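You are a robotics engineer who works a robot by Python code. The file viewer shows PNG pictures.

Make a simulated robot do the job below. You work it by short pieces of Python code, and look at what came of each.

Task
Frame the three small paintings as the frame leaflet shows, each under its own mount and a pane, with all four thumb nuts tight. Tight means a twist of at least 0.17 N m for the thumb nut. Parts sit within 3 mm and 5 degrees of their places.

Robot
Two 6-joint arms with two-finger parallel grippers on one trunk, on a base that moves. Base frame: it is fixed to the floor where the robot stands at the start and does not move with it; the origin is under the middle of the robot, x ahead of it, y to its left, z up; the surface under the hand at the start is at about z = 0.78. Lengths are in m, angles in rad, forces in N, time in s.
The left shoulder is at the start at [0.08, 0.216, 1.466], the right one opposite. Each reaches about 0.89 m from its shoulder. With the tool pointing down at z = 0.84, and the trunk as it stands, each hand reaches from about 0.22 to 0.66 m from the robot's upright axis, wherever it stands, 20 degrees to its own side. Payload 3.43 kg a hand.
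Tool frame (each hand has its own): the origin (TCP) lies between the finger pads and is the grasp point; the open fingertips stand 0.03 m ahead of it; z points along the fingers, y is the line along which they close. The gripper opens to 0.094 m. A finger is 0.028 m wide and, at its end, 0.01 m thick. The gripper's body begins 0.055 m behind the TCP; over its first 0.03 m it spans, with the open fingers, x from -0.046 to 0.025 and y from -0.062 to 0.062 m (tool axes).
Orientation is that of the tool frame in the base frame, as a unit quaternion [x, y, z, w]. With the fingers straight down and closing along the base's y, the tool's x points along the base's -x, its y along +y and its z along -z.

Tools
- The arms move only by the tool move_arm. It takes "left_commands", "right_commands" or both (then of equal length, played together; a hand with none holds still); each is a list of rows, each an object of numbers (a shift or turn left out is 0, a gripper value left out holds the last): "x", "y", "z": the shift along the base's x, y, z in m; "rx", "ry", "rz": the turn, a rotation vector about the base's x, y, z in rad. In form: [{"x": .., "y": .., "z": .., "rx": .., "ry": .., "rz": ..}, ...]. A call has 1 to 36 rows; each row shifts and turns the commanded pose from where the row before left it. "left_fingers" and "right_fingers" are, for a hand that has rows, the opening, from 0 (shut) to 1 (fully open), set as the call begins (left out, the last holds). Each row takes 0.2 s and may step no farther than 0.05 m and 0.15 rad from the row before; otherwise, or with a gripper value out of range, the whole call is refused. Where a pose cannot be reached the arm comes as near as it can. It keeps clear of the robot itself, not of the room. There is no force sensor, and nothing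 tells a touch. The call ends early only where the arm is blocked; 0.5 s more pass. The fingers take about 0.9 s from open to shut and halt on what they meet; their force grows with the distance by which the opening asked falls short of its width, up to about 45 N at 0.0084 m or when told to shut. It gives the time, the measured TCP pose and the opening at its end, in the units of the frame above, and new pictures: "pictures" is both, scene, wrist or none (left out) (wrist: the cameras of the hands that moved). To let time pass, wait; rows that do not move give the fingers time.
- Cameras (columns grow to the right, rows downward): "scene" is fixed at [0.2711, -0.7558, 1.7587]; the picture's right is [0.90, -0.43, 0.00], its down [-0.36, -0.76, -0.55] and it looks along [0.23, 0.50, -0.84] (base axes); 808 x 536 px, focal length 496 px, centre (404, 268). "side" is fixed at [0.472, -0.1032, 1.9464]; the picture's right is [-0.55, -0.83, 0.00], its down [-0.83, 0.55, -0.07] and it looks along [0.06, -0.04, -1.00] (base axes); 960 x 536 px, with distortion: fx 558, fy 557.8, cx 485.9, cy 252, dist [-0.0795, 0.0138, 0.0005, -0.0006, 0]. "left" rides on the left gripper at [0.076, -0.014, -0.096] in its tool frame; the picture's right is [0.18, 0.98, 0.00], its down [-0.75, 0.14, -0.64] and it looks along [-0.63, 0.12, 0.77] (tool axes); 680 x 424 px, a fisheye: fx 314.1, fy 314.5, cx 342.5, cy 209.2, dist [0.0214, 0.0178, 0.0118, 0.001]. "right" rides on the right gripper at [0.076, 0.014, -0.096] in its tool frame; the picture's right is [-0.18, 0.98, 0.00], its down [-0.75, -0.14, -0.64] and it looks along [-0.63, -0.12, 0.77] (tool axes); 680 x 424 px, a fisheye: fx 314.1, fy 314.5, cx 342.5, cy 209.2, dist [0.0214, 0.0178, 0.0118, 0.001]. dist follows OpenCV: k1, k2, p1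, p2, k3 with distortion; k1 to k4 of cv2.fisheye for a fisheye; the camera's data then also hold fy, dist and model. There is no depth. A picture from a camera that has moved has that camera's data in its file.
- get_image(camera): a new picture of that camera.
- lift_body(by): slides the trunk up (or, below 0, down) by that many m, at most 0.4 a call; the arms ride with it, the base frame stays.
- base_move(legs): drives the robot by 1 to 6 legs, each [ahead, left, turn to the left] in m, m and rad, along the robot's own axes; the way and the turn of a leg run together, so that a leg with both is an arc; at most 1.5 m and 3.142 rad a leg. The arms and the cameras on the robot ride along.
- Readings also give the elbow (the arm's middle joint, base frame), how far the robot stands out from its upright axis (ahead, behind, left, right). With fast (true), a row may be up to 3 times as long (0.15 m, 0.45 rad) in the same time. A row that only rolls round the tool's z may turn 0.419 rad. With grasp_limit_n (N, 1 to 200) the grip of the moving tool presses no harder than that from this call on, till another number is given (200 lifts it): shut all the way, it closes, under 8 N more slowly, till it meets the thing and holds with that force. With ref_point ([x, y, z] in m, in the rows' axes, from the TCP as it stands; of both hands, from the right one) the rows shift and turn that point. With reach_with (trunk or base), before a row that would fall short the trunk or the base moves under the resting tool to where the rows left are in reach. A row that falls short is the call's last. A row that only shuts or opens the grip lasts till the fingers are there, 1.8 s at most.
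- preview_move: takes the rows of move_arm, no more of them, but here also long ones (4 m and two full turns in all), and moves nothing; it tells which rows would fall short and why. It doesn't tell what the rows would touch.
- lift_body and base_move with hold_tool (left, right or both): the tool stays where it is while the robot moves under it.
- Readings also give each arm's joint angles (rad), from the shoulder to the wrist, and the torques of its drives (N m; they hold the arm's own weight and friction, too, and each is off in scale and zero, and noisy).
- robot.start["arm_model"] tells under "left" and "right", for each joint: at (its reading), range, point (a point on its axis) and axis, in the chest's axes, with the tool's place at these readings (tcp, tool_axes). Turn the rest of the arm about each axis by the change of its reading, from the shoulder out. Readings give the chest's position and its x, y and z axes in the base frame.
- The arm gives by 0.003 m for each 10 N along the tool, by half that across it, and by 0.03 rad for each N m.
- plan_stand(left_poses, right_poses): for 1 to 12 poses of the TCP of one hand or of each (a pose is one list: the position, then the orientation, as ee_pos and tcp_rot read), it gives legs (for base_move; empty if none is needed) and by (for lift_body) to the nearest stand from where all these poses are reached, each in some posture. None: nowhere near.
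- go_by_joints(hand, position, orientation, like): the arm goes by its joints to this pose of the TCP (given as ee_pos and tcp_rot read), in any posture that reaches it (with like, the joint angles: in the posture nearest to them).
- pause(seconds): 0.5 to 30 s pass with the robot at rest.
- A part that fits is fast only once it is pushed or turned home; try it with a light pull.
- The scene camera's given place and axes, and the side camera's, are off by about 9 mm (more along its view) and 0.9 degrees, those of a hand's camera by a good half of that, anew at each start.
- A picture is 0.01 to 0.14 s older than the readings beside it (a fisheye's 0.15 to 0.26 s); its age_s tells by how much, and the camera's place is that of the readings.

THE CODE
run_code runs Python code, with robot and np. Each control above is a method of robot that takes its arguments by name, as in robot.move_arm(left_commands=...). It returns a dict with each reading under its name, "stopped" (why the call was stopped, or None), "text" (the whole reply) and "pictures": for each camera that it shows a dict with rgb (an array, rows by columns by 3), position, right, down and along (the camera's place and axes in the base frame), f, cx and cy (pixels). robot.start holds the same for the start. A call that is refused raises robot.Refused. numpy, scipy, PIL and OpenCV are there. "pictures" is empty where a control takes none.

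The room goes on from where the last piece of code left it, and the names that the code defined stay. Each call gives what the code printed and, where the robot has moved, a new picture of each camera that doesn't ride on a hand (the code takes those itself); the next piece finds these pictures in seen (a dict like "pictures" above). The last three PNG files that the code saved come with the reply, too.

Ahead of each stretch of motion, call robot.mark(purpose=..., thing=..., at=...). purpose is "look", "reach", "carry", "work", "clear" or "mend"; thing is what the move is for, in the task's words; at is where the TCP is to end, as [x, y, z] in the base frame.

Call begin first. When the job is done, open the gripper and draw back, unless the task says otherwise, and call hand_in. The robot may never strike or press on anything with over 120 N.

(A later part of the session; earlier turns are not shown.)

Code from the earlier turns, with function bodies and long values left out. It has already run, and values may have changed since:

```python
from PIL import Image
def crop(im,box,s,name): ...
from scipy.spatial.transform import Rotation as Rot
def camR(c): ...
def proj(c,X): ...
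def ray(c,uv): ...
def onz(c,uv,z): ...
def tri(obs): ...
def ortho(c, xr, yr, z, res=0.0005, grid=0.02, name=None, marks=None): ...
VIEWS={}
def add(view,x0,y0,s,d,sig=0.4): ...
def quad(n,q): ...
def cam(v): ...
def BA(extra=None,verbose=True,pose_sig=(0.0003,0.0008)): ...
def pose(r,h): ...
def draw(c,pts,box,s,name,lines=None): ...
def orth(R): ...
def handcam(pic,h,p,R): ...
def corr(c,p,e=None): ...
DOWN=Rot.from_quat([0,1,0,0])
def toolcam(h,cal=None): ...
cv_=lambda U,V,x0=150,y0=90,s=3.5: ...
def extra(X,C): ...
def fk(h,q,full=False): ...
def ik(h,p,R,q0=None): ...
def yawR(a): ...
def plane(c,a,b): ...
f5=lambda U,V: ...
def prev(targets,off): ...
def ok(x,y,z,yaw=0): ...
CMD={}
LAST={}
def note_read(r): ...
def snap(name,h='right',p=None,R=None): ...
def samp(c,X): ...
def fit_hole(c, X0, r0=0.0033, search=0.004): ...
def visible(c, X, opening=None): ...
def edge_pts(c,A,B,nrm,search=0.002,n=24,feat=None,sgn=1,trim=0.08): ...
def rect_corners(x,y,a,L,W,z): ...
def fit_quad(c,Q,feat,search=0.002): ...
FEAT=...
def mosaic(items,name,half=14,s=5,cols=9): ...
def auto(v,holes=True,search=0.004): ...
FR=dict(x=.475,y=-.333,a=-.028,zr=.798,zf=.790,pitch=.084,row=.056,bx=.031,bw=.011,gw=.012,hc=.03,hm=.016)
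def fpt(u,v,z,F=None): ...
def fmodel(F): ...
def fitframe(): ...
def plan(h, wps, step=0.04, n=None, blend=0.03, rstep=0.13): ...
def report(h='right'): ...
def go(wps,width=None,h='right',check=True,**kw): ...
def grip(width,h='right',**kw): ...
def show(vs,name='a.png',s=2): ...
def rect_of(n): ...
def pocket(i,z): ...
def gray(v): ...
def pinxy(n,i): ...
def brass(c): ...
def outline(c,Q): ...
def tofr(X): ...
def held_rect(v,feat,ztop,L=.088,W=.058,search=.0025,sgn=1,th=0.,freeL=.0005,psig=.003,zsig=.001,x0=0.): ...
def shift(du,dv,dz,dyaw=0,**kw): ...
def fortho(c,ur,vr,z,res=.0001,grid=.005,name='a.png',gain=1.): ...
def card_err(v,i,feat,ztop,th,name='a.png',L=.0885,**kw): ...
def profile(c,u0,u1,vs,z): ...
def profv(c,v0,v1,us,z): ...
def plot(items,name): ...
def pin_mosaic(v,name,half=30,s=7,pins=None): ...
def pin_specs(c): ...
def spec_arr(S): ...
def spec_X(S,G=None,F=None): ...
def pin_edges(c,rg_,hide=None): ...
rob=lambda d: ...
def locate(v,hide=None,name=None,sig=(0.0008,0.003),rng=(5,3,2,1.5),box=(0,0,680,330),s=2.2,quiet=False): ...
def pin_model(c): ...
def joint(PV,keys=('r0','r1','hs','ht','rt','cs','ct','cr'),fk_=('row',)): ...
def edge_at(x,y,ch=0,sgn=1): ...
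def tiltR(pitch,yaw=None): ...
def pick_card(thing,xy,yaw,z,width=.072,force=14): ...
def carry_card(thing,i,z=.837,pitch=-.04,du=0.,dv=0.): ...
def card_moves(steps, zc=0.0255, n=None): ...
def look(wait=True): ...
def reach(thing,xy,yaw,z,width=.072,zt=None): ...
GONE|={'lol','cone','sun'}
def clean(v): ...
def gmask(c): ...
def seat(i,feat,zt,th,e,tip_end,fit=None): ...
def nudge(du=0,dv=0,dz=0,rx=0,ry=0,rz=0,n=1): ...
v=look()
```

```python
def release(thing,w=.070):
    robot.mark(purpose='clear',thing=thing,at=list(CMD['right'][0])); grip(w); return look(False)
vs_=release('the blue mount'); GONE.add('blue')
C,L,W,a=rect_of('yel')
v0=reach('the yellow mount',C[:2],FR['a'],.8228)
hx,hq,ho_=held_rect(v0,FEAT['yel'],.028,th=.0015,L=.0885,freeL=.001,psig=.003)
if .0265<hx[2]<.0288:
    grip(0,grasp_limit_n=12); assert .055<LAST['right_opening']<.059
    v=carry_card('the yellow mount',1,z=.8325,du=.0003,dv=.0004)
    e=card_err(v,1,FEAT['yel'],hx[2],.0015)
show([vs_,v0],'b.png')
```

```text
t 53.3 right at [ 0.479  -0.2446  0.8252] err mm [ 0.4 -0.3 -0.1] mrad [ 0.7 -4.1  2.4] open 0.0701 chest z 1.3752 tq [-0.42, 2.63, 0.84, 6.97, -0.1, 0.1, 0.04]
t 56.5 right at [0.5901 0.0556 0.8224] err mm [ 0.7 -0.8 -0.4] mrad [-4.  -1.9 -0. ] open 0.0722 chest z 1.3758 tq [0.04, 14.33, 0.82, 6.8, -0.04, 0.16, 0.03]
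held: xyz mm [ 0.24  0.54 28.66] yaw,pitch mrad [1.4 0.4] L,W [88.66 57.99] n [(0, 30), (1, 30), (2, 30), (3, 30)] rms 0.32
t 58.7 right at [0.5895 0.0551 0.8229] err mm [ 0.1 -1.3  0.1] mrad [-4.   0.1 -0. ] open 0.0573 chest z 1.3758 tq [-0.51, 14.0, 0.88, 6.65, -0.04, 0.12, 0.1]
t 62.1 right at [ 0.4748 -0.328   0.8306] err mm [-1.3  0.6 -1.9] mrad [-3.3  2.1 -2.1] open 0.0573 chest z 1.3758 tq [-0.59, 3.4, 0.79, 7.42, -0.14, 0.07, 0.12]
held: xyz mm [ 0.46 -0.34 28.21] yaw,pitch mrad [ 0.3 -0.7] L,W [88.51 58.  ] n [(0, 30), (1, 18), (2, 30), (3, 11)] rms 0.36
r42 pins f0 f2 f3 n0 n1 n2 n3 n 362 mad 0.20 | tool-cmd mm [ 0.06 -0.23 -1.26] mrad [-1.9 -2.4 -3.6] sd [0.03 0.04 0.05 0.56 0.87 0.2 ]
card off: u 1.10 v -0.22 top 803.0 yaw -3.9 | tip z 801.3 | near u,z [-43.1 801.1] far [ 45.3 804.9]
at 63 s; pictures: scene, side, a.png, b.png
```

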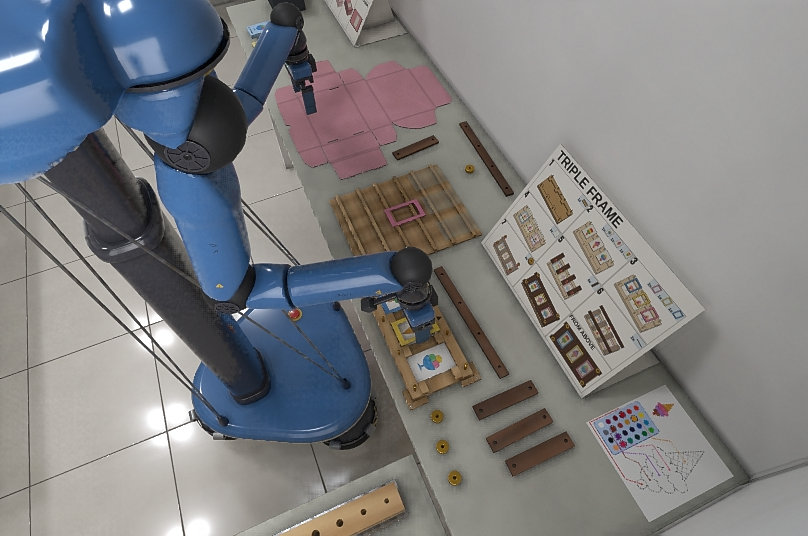

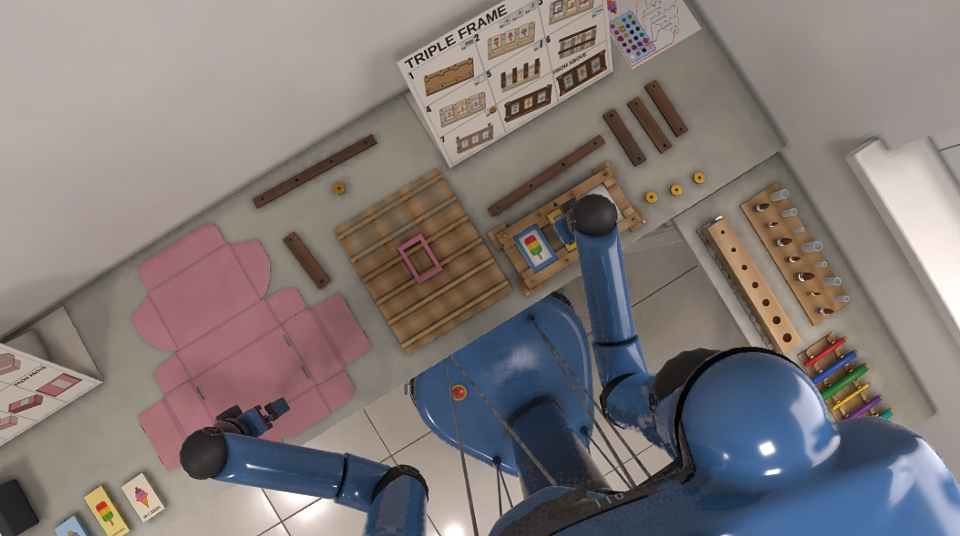

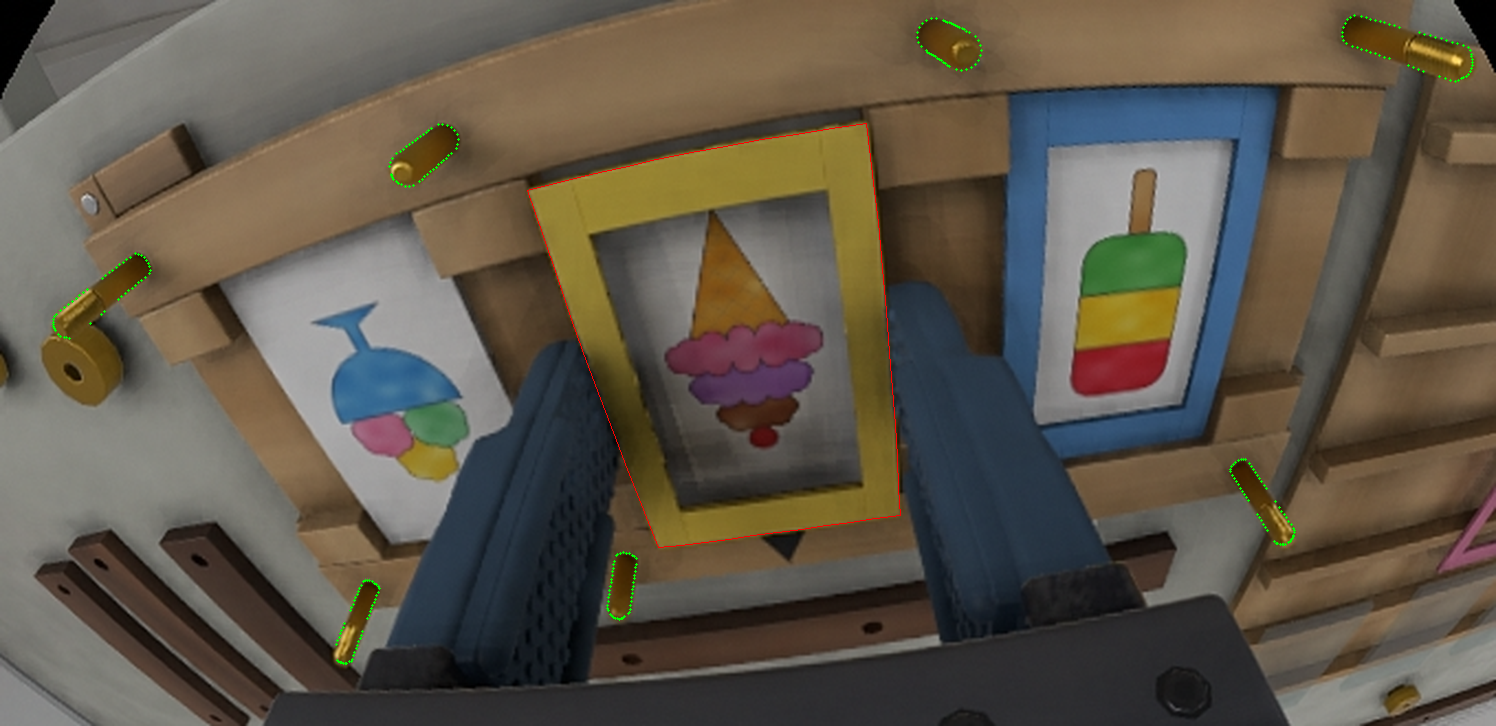

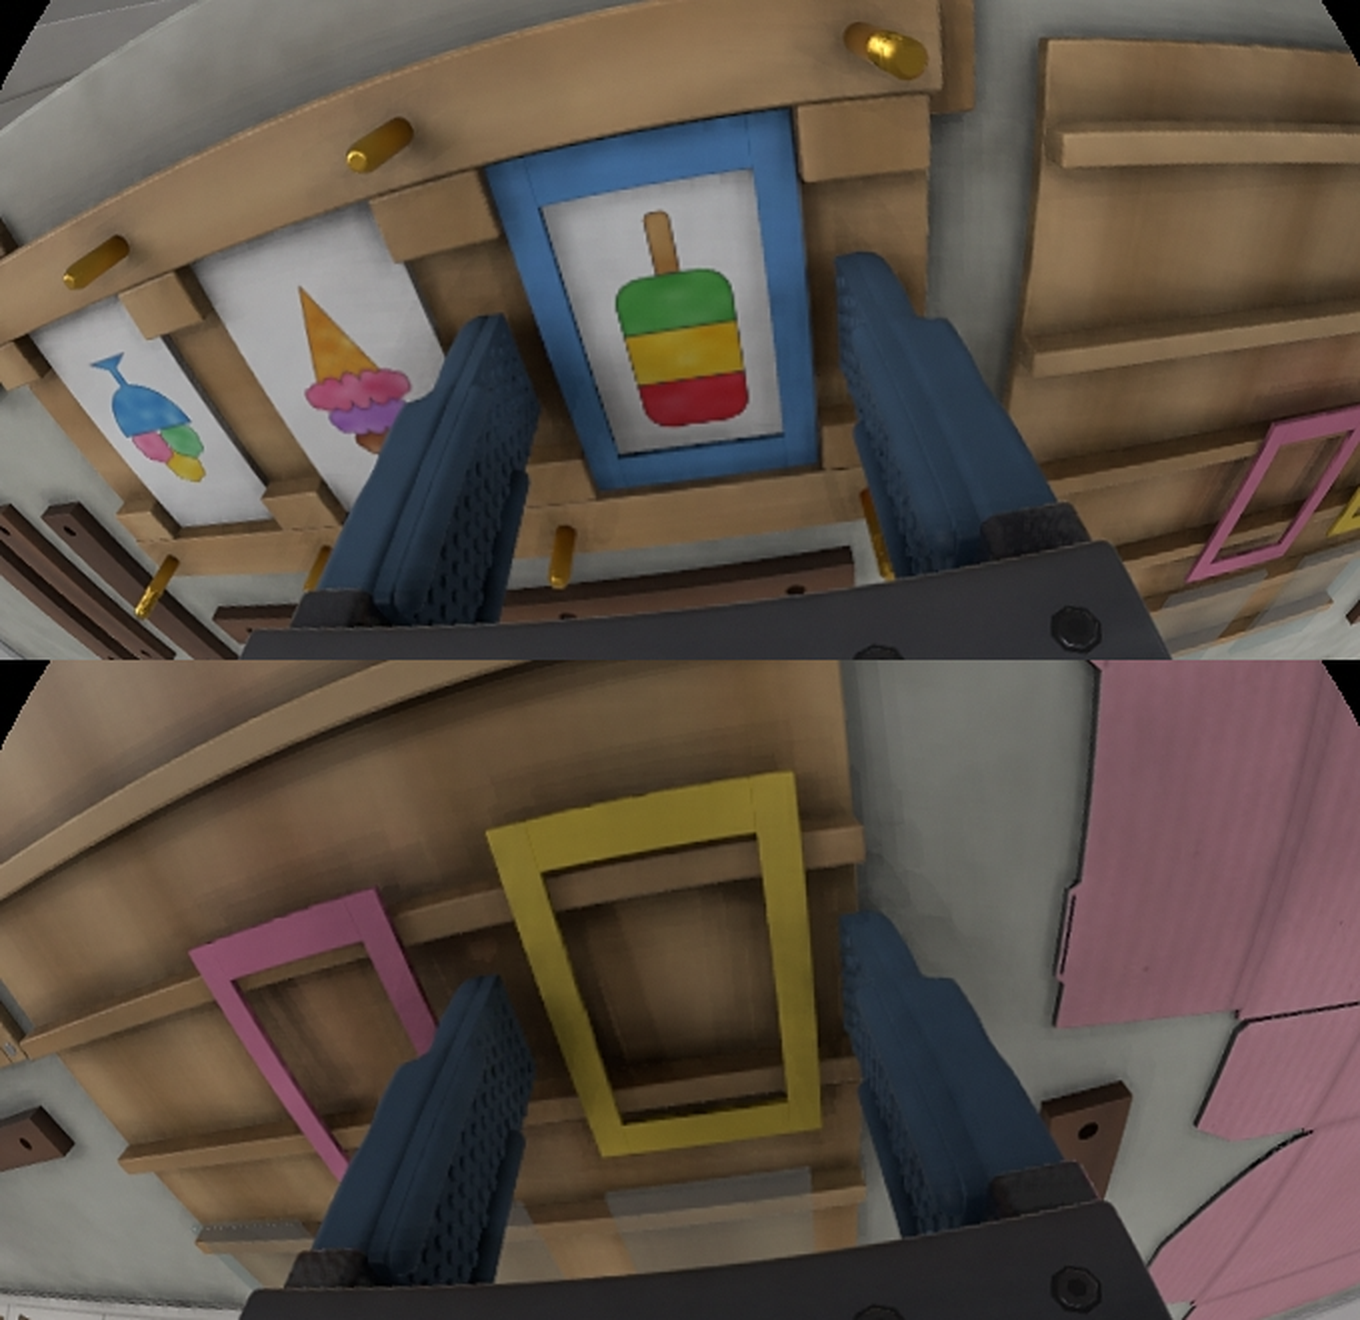

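```python
def lay(e,zt,th,tip_end,ub=-.0008):
    nb=e[2]-.0019-th-FR['zr']; du=ub-e[0]; dv=-e[1]*.6; d1=-nb-.0014; d3=tip_end-(e[2]-(.03-zt))
    card_moves([(du*.1,dv*.6,d1,0,0),(du,dv,d1-.0003,0,0),(du,dv,(d1+d3)/2,.02,0),(du+.0003,dv,d3,.04,0)],zc=zt+th/2)
lay(e,.0282,.0015,.7945)
v=look(); e=card_err(v,1,FEAT['yel'],.0282,.0015,name=None)
fortho(cam(v),(-.07,.07),(-.06,.06),FR['zr'],name='a.png')
if e[2]<.7980 and abs(e[0])<.001:
    vs_=release('the yellow mount'); GONE.add('yel')
    C,L,W,a=rect_of('pink')
    v0=reach('the pink mount',C[:2],FR['a'],.8226)
    hx,hq,ho_=held_rect(v0,FEAT['pink'],.028,th=.0015,L=.0885,freeL=.001,psig=.003)
    show([vs_,v0],'b.png')
```

```text
t 63.6 right at [ 0.4755 -0.3283  0.825 ] err mm [-0.1  0.2 -0.8] mrad [-4.1 -3.9 -2. ] open 0.0573 chest z 1.3759 tq [-0.6, 3.85, 0.76, 6.72, 0.02, -0.09, 0.08]
held: xyz mm [ 0.25 -0.33 28.27] yaw,pitch mrad [0.4 2. ] L,W [88.51 57.99] n [(0, 30), (1, 19), (2, 30), (3, 11)] rms 0.30
r43 pins f0 f2 f3 n0 n1 n2 n3 n 348 mad 0.19 | tool-cmd mm [ 0.34 -0.53 -0.57] mrad [-2.  -7.  -2.9] sd [0.02 0.04 0.06 0.58 0.88 0.2 ]
card off: u 0.16 v -0.37 top 797.0 yaw -3.3 | tip z 795.2 | near u,z [-44.1 796.7] far [ 44.4 797.2]
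t 64.7 right at [ 0.4743 -0.3282  0.8248] err mm [-1.3  0.3 -1. ] mrad [ 2.1  6.  -4. ] open 0.0702 chest z 1.3758 tq [-0.37, 4.16, 0.67, 6.54, -0.08, 0.12, 0.1]
t 67.7 right at [ 0.5905 -0.0281  0.8211] err mm [-1.2  0.9 -1.5] mrad [-3.9  4.1  4. ] open 0.0723 chest z 1.3759 tq [-0.15, 11.26, 0.75, 7.21, 0.0, 0.08, 0.06]
held: xyz mm [-2.01 -0.52 27.82] yaw,pitch mrad [ 4.9 -0.7] L,W [88.77 58.  ] n [(0, 30), (1, 30), (2, 30), (3, 30)] rms 0.33
at 68 s; pictures: scene, side, a.png, b.png
```

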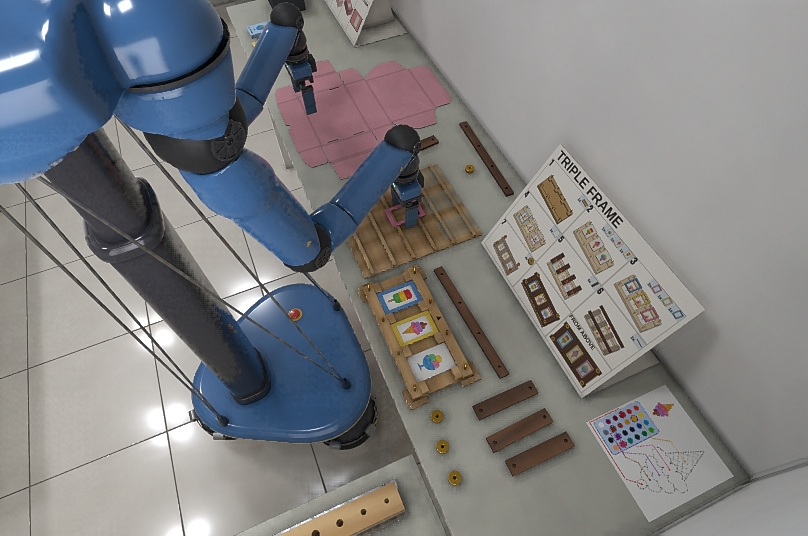

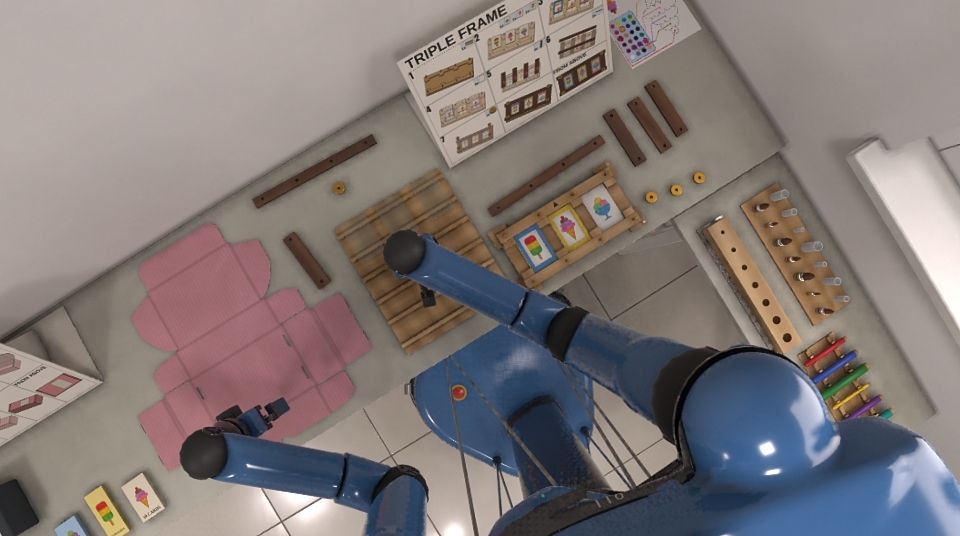

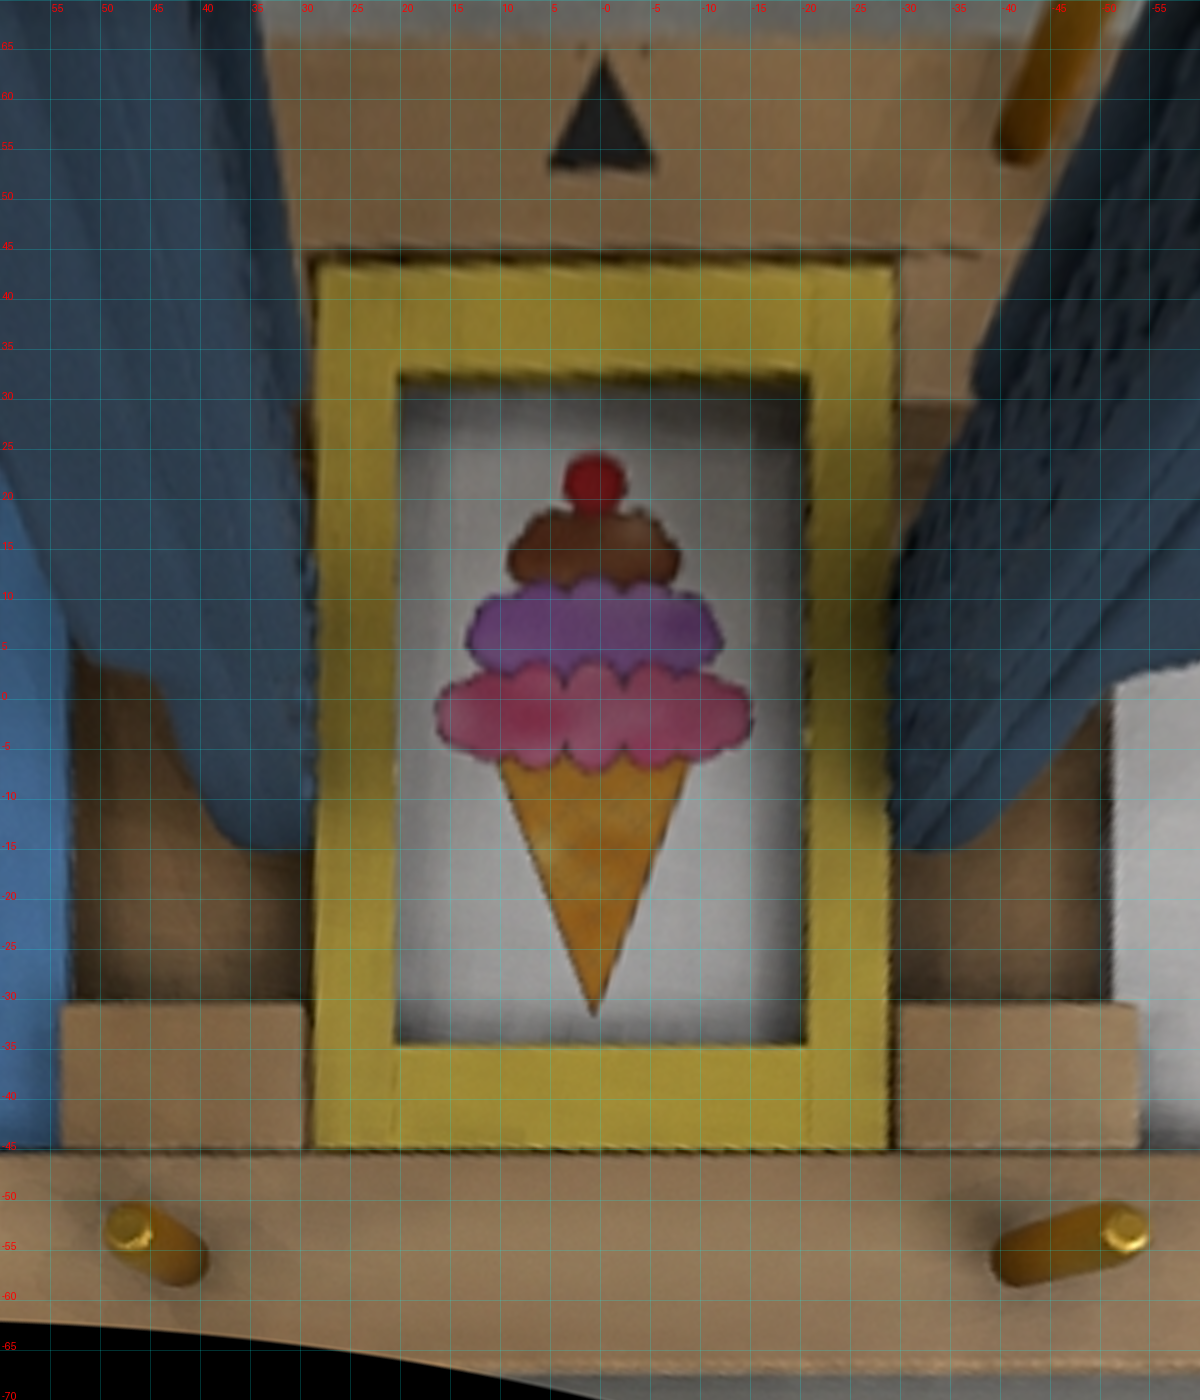

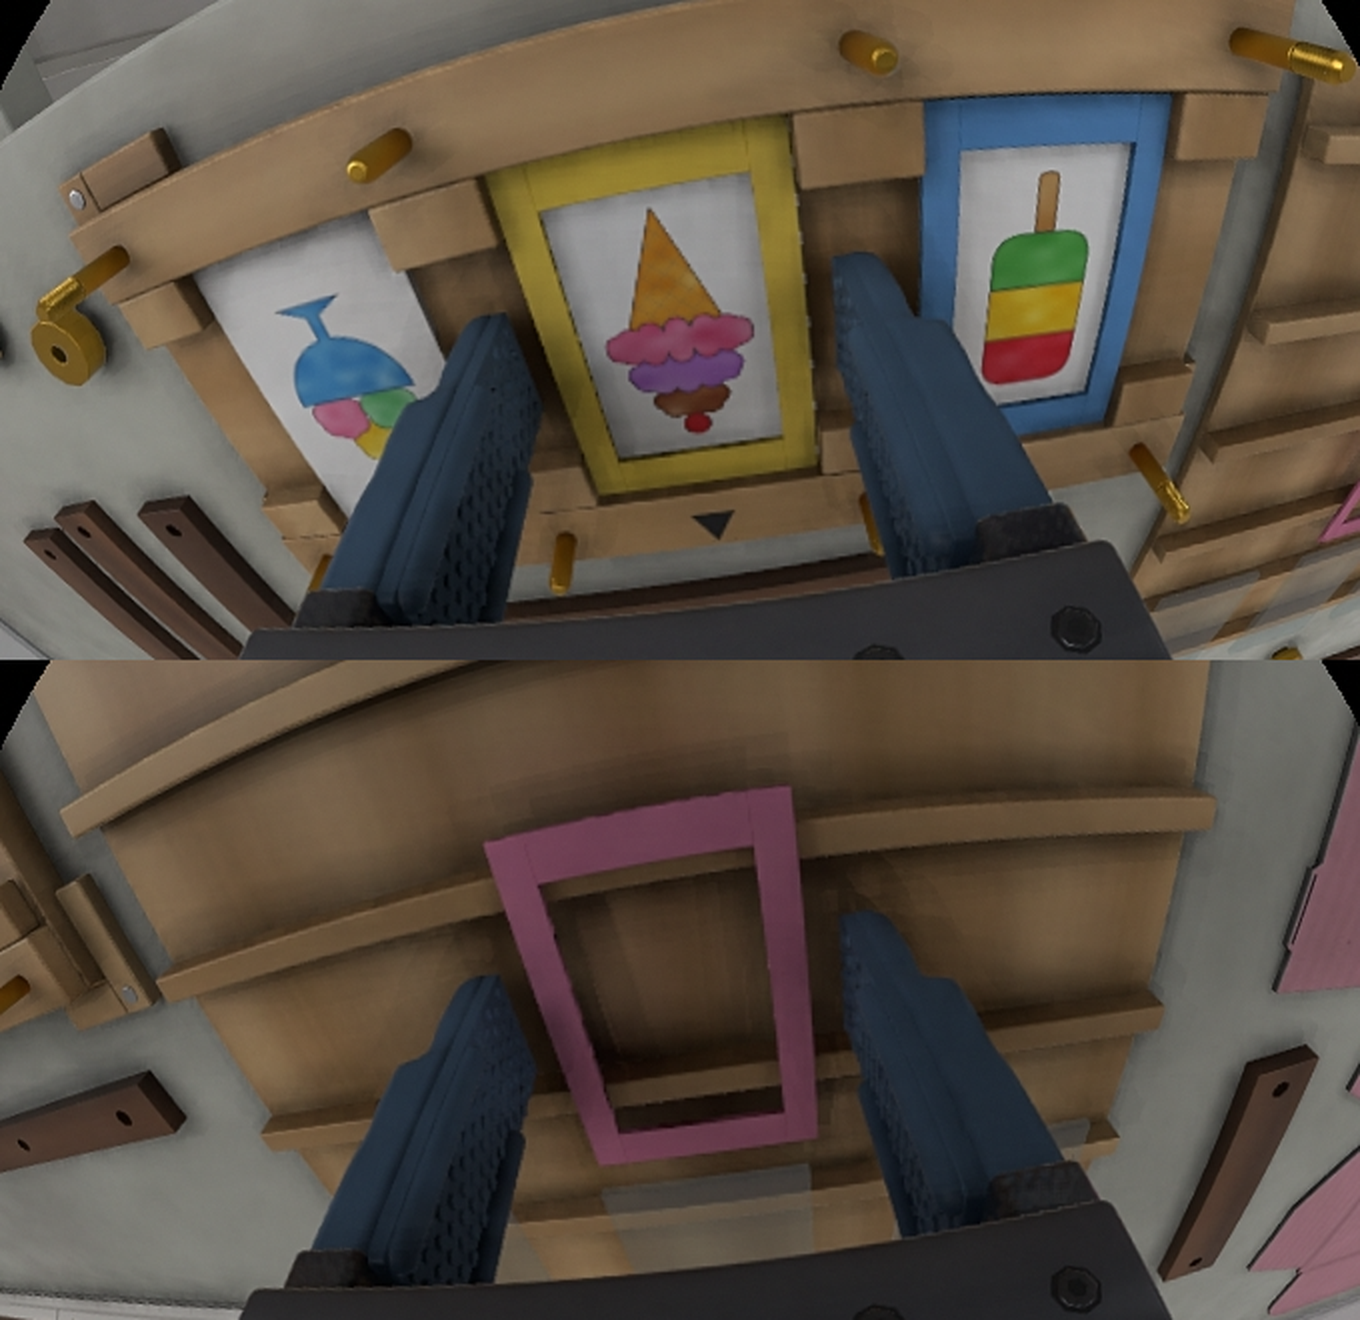

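```python
def centre_and_lay(e,fit,zt,th,tip_end):
    for k in range(3):
        if abs(e[1]-.044*e[3])<.00055 and abs(e[1]+.044*e[3])<.0007 and -.0002<e[0]<.0022: break
        nb=e[2]-.0019-th-FR['zr']
        shift(.0008-e[0] if not -.0002<e[0]<.0018 else 0,-e[1]*.75,min(0,.001-nb),-e[3]*.7 if abs(e[3])>.005 else 0,n=1); v=look(); e=fit(v)
    else: print('not centred'); return v,e
    lay(e,zt,th,tip_end); v=look(); return v,fit(v)
grip(0,grasp_limit_n=12); assert .055<LAST['right_opening']<.059
v=carry_card('the pink mount',2,z=.8325,du=-.002,dv=.0006)
fit=lambda v:card_err(v,2,FEAT['pink'],.0277,.0015,name=None,x0=-.002)
v,e=centre_and_lay(fit(v),fit,.0277,.0015,.7945)
fortho(cam(v),(-.07,.07),(-.144,-.024),FR['zr'],name='a.png')
ortho(cam(v0),(.62,.76),(-.17,.12),.7948,.00022,.01,'b.png');
```

```text
t 70.2 right at [ 0.5909 -0.0285  0.8214] err mm [-0.8  0.5 -1.2] mrad [-1.9  4.  -2. ] open 0.0574 chest z 1.3758 tq [-0.1, 10.63, 0.79, 7.11, -0.09, 0.03, 0.05]
t 73.6 right at [ 0.4696 -0.4127  0.8321] err mm [-1.7 -0.4 -0.4] mrad [-1.4  0.   2. ] open 0.0574 chest z 1.3758 tq [-0.26, 4.92, 0.79, 7.35, -0.02, 0.19, 0.07]
held: xyz mm [-2.16 -0.3  27.82] yaw,pitch mrad [-2.  -0.5] L,W [88.5  57.99] n [(0, 30), (1, 18), (2, 30), (3, 10)] rms 0.41
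r46 pins f0 f1 f3 n1 n2 n3 n 287 mad 0.22 | tool-cmd mm [ 0.24 -0.35 -0.74] mrad [-0.7 -4.6  1.6] sd [0.03 0.04 0.09 0.81 1.03 0.24]
card off: u 1.65 v -0.05 top 804.1 yaw 3.7 | tip z 801.8 | near u,z [-42.6 802.1] far [ 45.9 806.1]
t 75.2 right at [ 0.4694 -0.411   0.8248] err mm [-0.8  1.2 -0.5] mrad [-0. -2. -0.] open 0.0574 chest z 1.3759 tq [0.27, 5.13, 0.62, 6.45, 0.02, 0.04, 0.05]
held: xyz mm [-2.36 -0.29 27.8 ] yaw,pitch mrad [-2.   0.4] L,W [88.5 58. ] n [(0, 30), (1, 19), (2, 30), (3, 11)] rms 0.33
r47 pins f0 f1 f3 n1 n2 n3 n 270 mad 0.21 | tool-cmd mm [ 0.37 -0.5  -0.18] mrad [ 2.  -6.   0.6] sd [0.03 0.04 0.1  0.9  1.08 0.25]
card off: u -0.10 v -0.08 top 797.3 yaw 2.5 | tip z 795.1 | near u,z [-44.4 797.1] far [ 44.1 797.5]
at 76 s; pictures: scene, side, a.png, b.png
```

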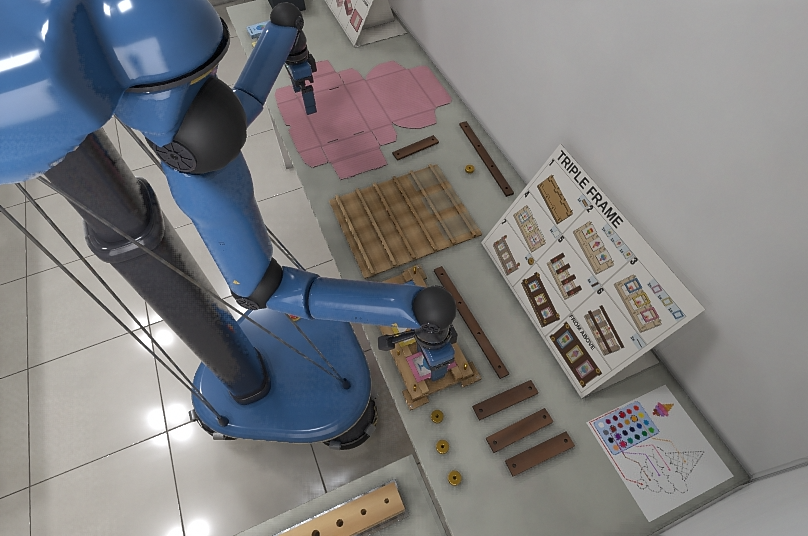

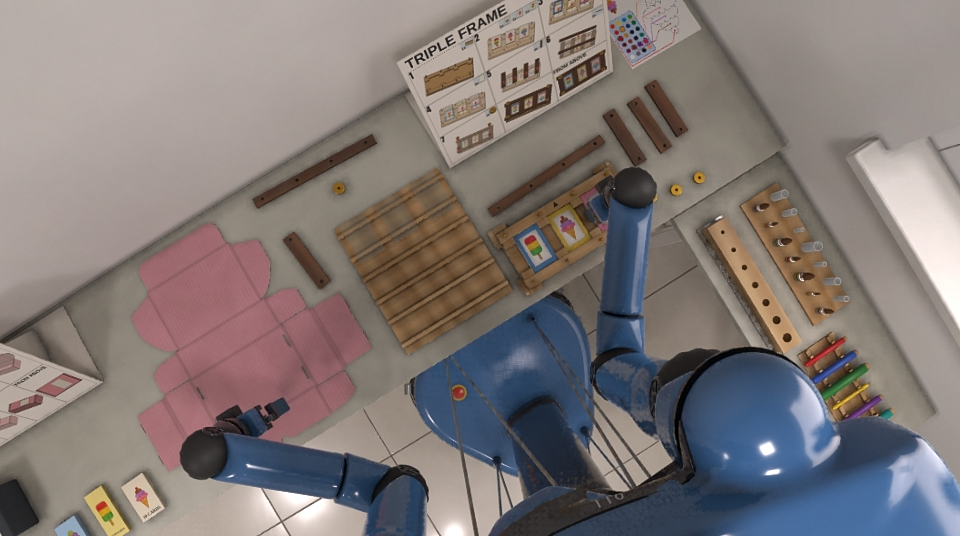

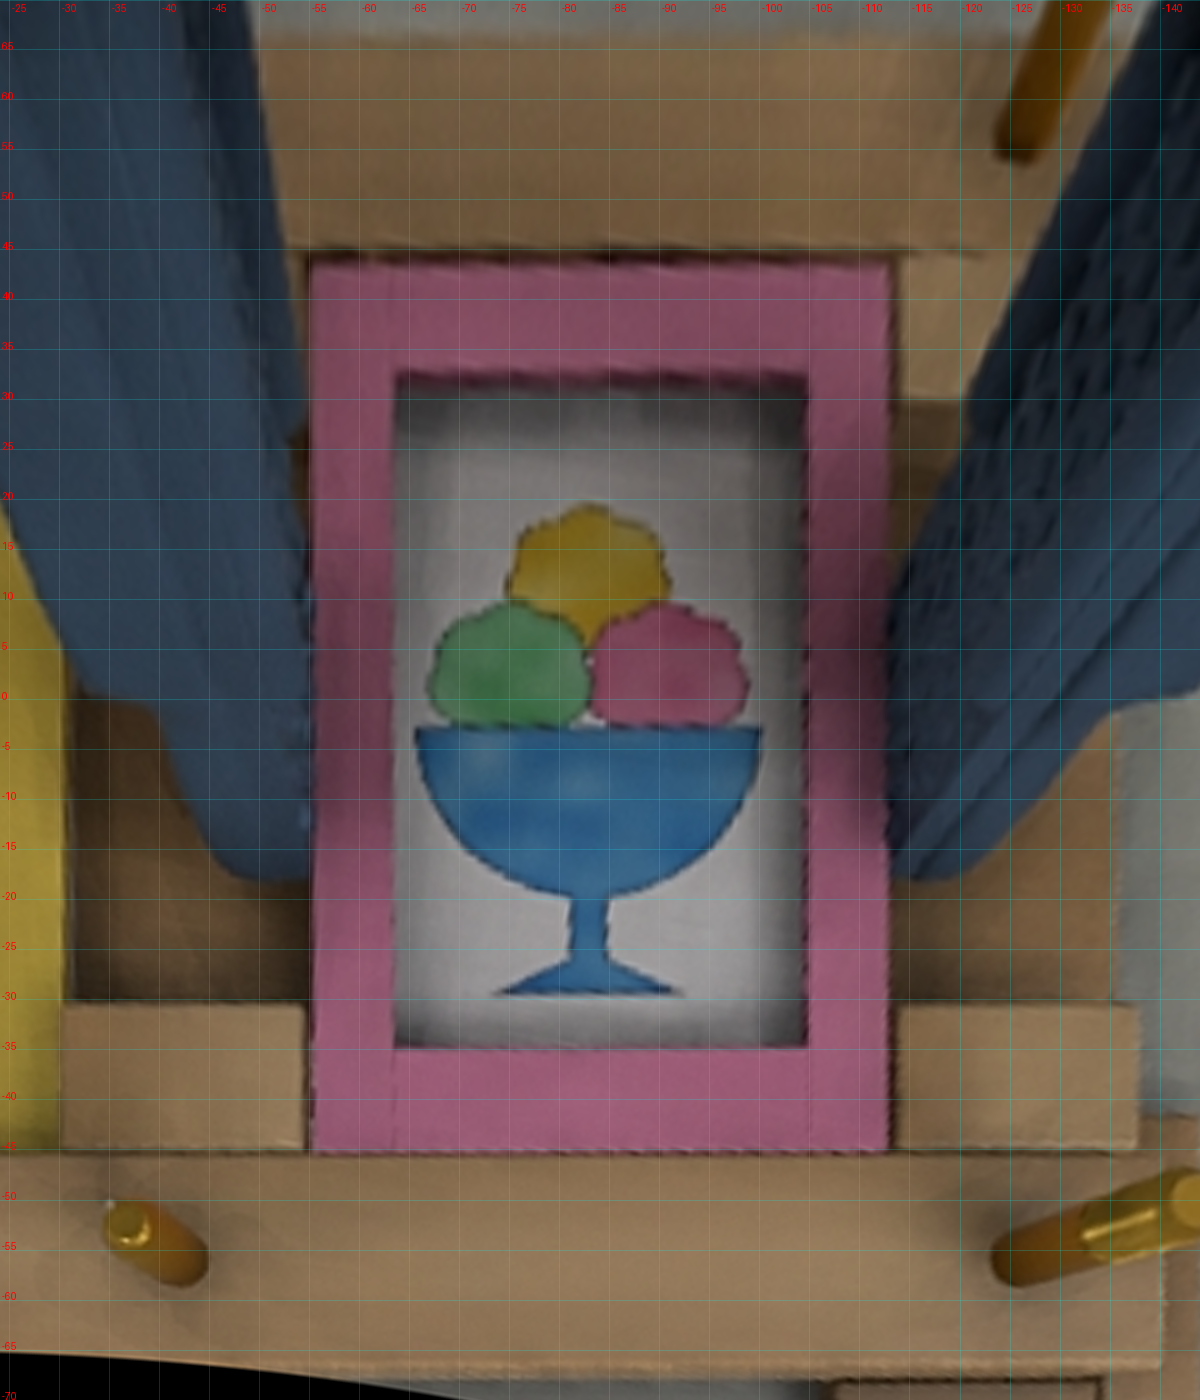

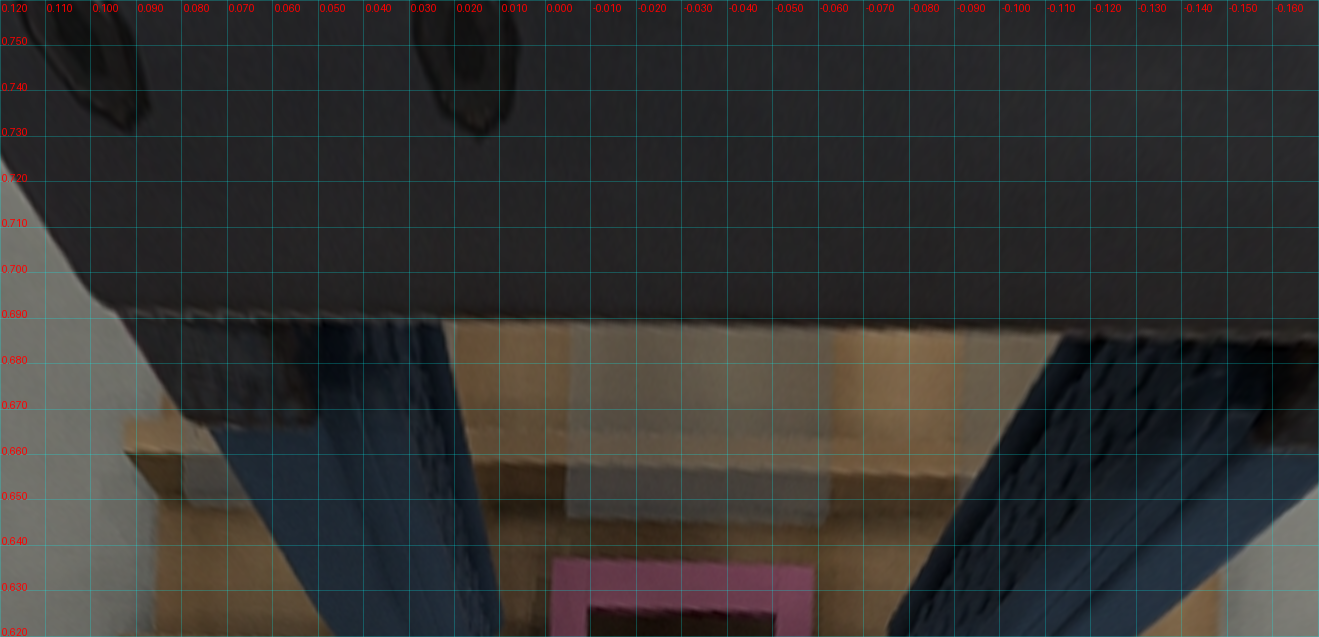

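```python
vs_=release('the pink mount'); GONE.add('pink')
def enh(im): 
    f=im.astype(np.float32); return np.clip(((f[...,2]+10)/(f[...,0]+10)-.45)*450,0,255).astype(np.uint8)
ortho(cam('r1'),(.63,.76),(-.17,.11),.7935,.00022,.01,'a.png')
ortho(cam('r32'),(.63,.70),(-.17,.11),.7935,.00022,.01,'b1.png'); ortho(cam('r41'),(.63,.70),(-.17,.11),.7935,.00022,.01,'b2.png')
ortho(cam('left0'),(.63,.76),(-.17,.11),.7935,.00022,.01,'c.png')
Image.fromarray(np.vstack([np.array(Image.open(f)) for f in('a.png','b1.png','b2.png')])).save('b.png')
import os
for f in('b1.png','b2.png','a.png'): os.remove(f)
```

```text
t 76.5 right at [ 0.4695 -0.4108  0.8246] err mm [-0.7  1.4 -0.7] mrad [-4.   0.1 -0. ] open 0.0702 chest z 1.3758 tq [-0.12, 5.51, 0.91, 7.12, -0.1, 0.07, 0.06]
at 77 s; pictures: scene, side, c.png, b.png
```

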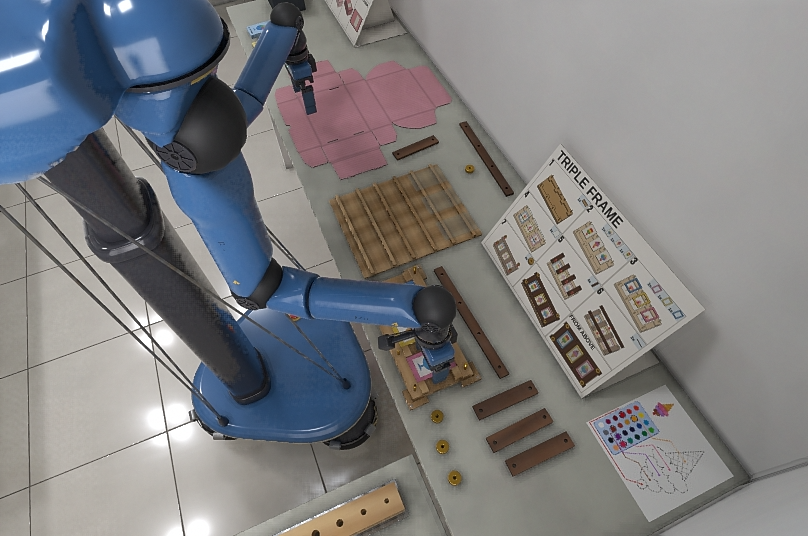

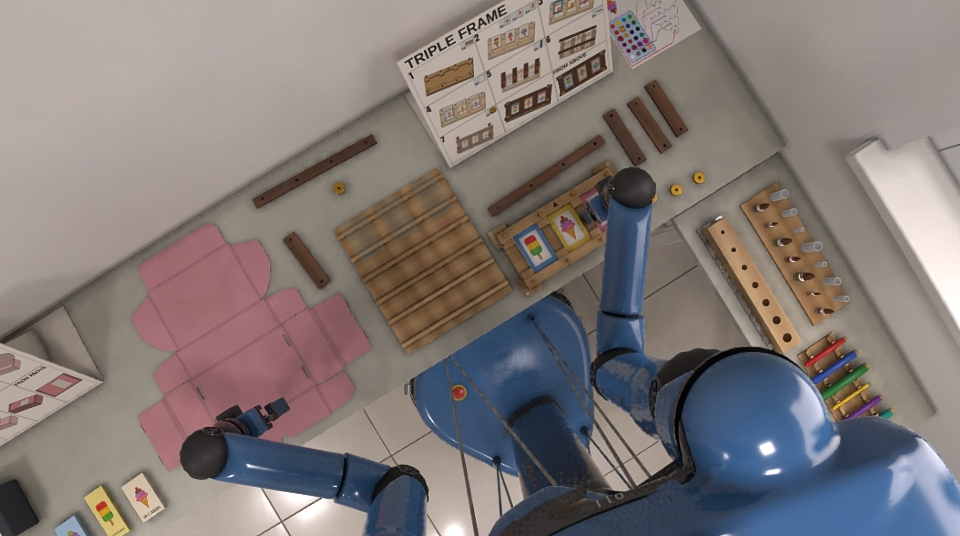

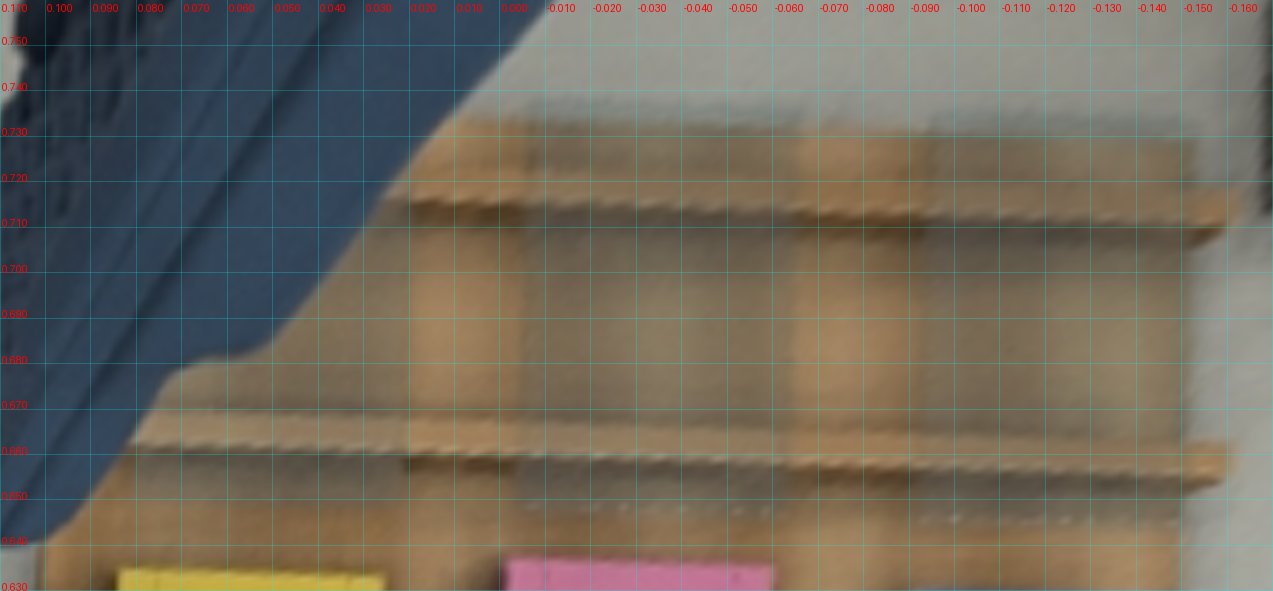

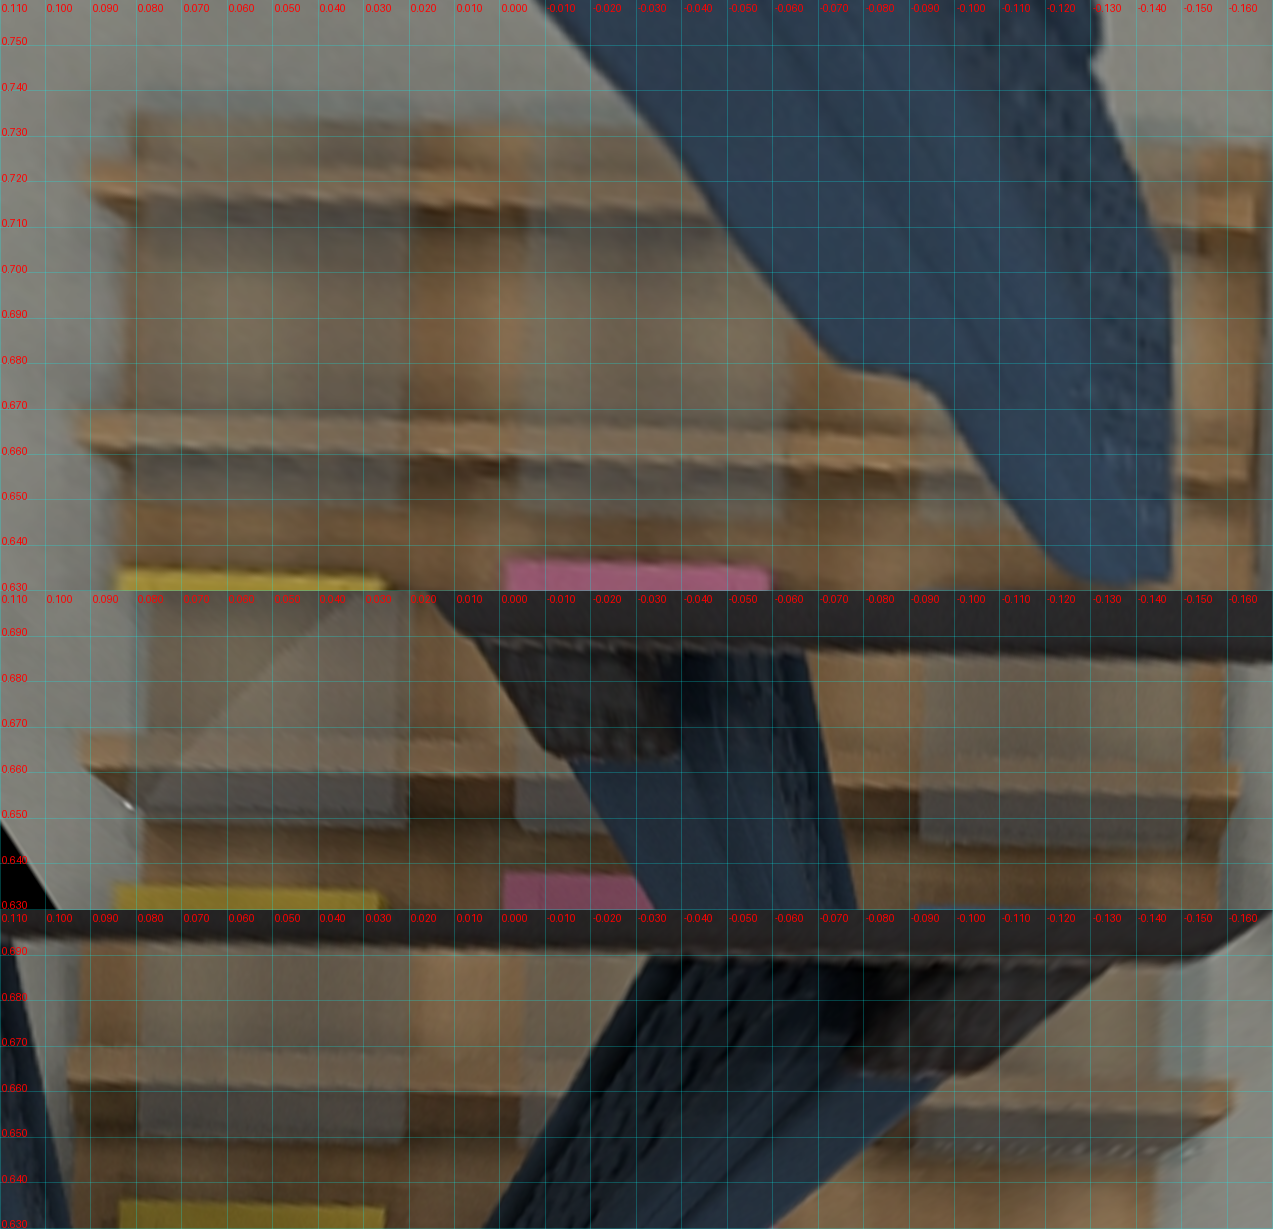

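```python
FEAT['pane']=lambda p:(p[...,2]+10)/(p[...,0]+10)*200
v0=reach('a pane',[.6885,-.1228],FR['a'],.8232)
hx,hq,ho_=held_rect(v0,FEAT['pane'],.028,th=.003,L=.0885,freeL=.0003,psig=.003,zsig=.002)
show([vs_,v0],'b.png')
c=toolcam('right'); c['rgb']=VIEWS[v0][0]['rgb']; draw(c,[],(200,30,500,290),4.5,'a.png',[list(hq)+[hq[0]]])
```

```text
t 79.8 right at [ 0.687  -0.1223  0.8206] err mm [-1.5  0.5 -2.6] mrad [-4.   0.1 -0. ] open 0.0723 chest z 1.3759 tq [0.1, 13.34, 0.73, 7.29, -0.03, 0.05, 0.02]
held: xyz mm [-2.1   1.   27.21] yaw,pitch mrad [1.8 0.1] L,W [88.17 58.06] n [(0, 30), (1, 30), (2, 30), (3, 30)] rms 0.33
at 80 s; pictures: scene, side, b.png, a.png
```

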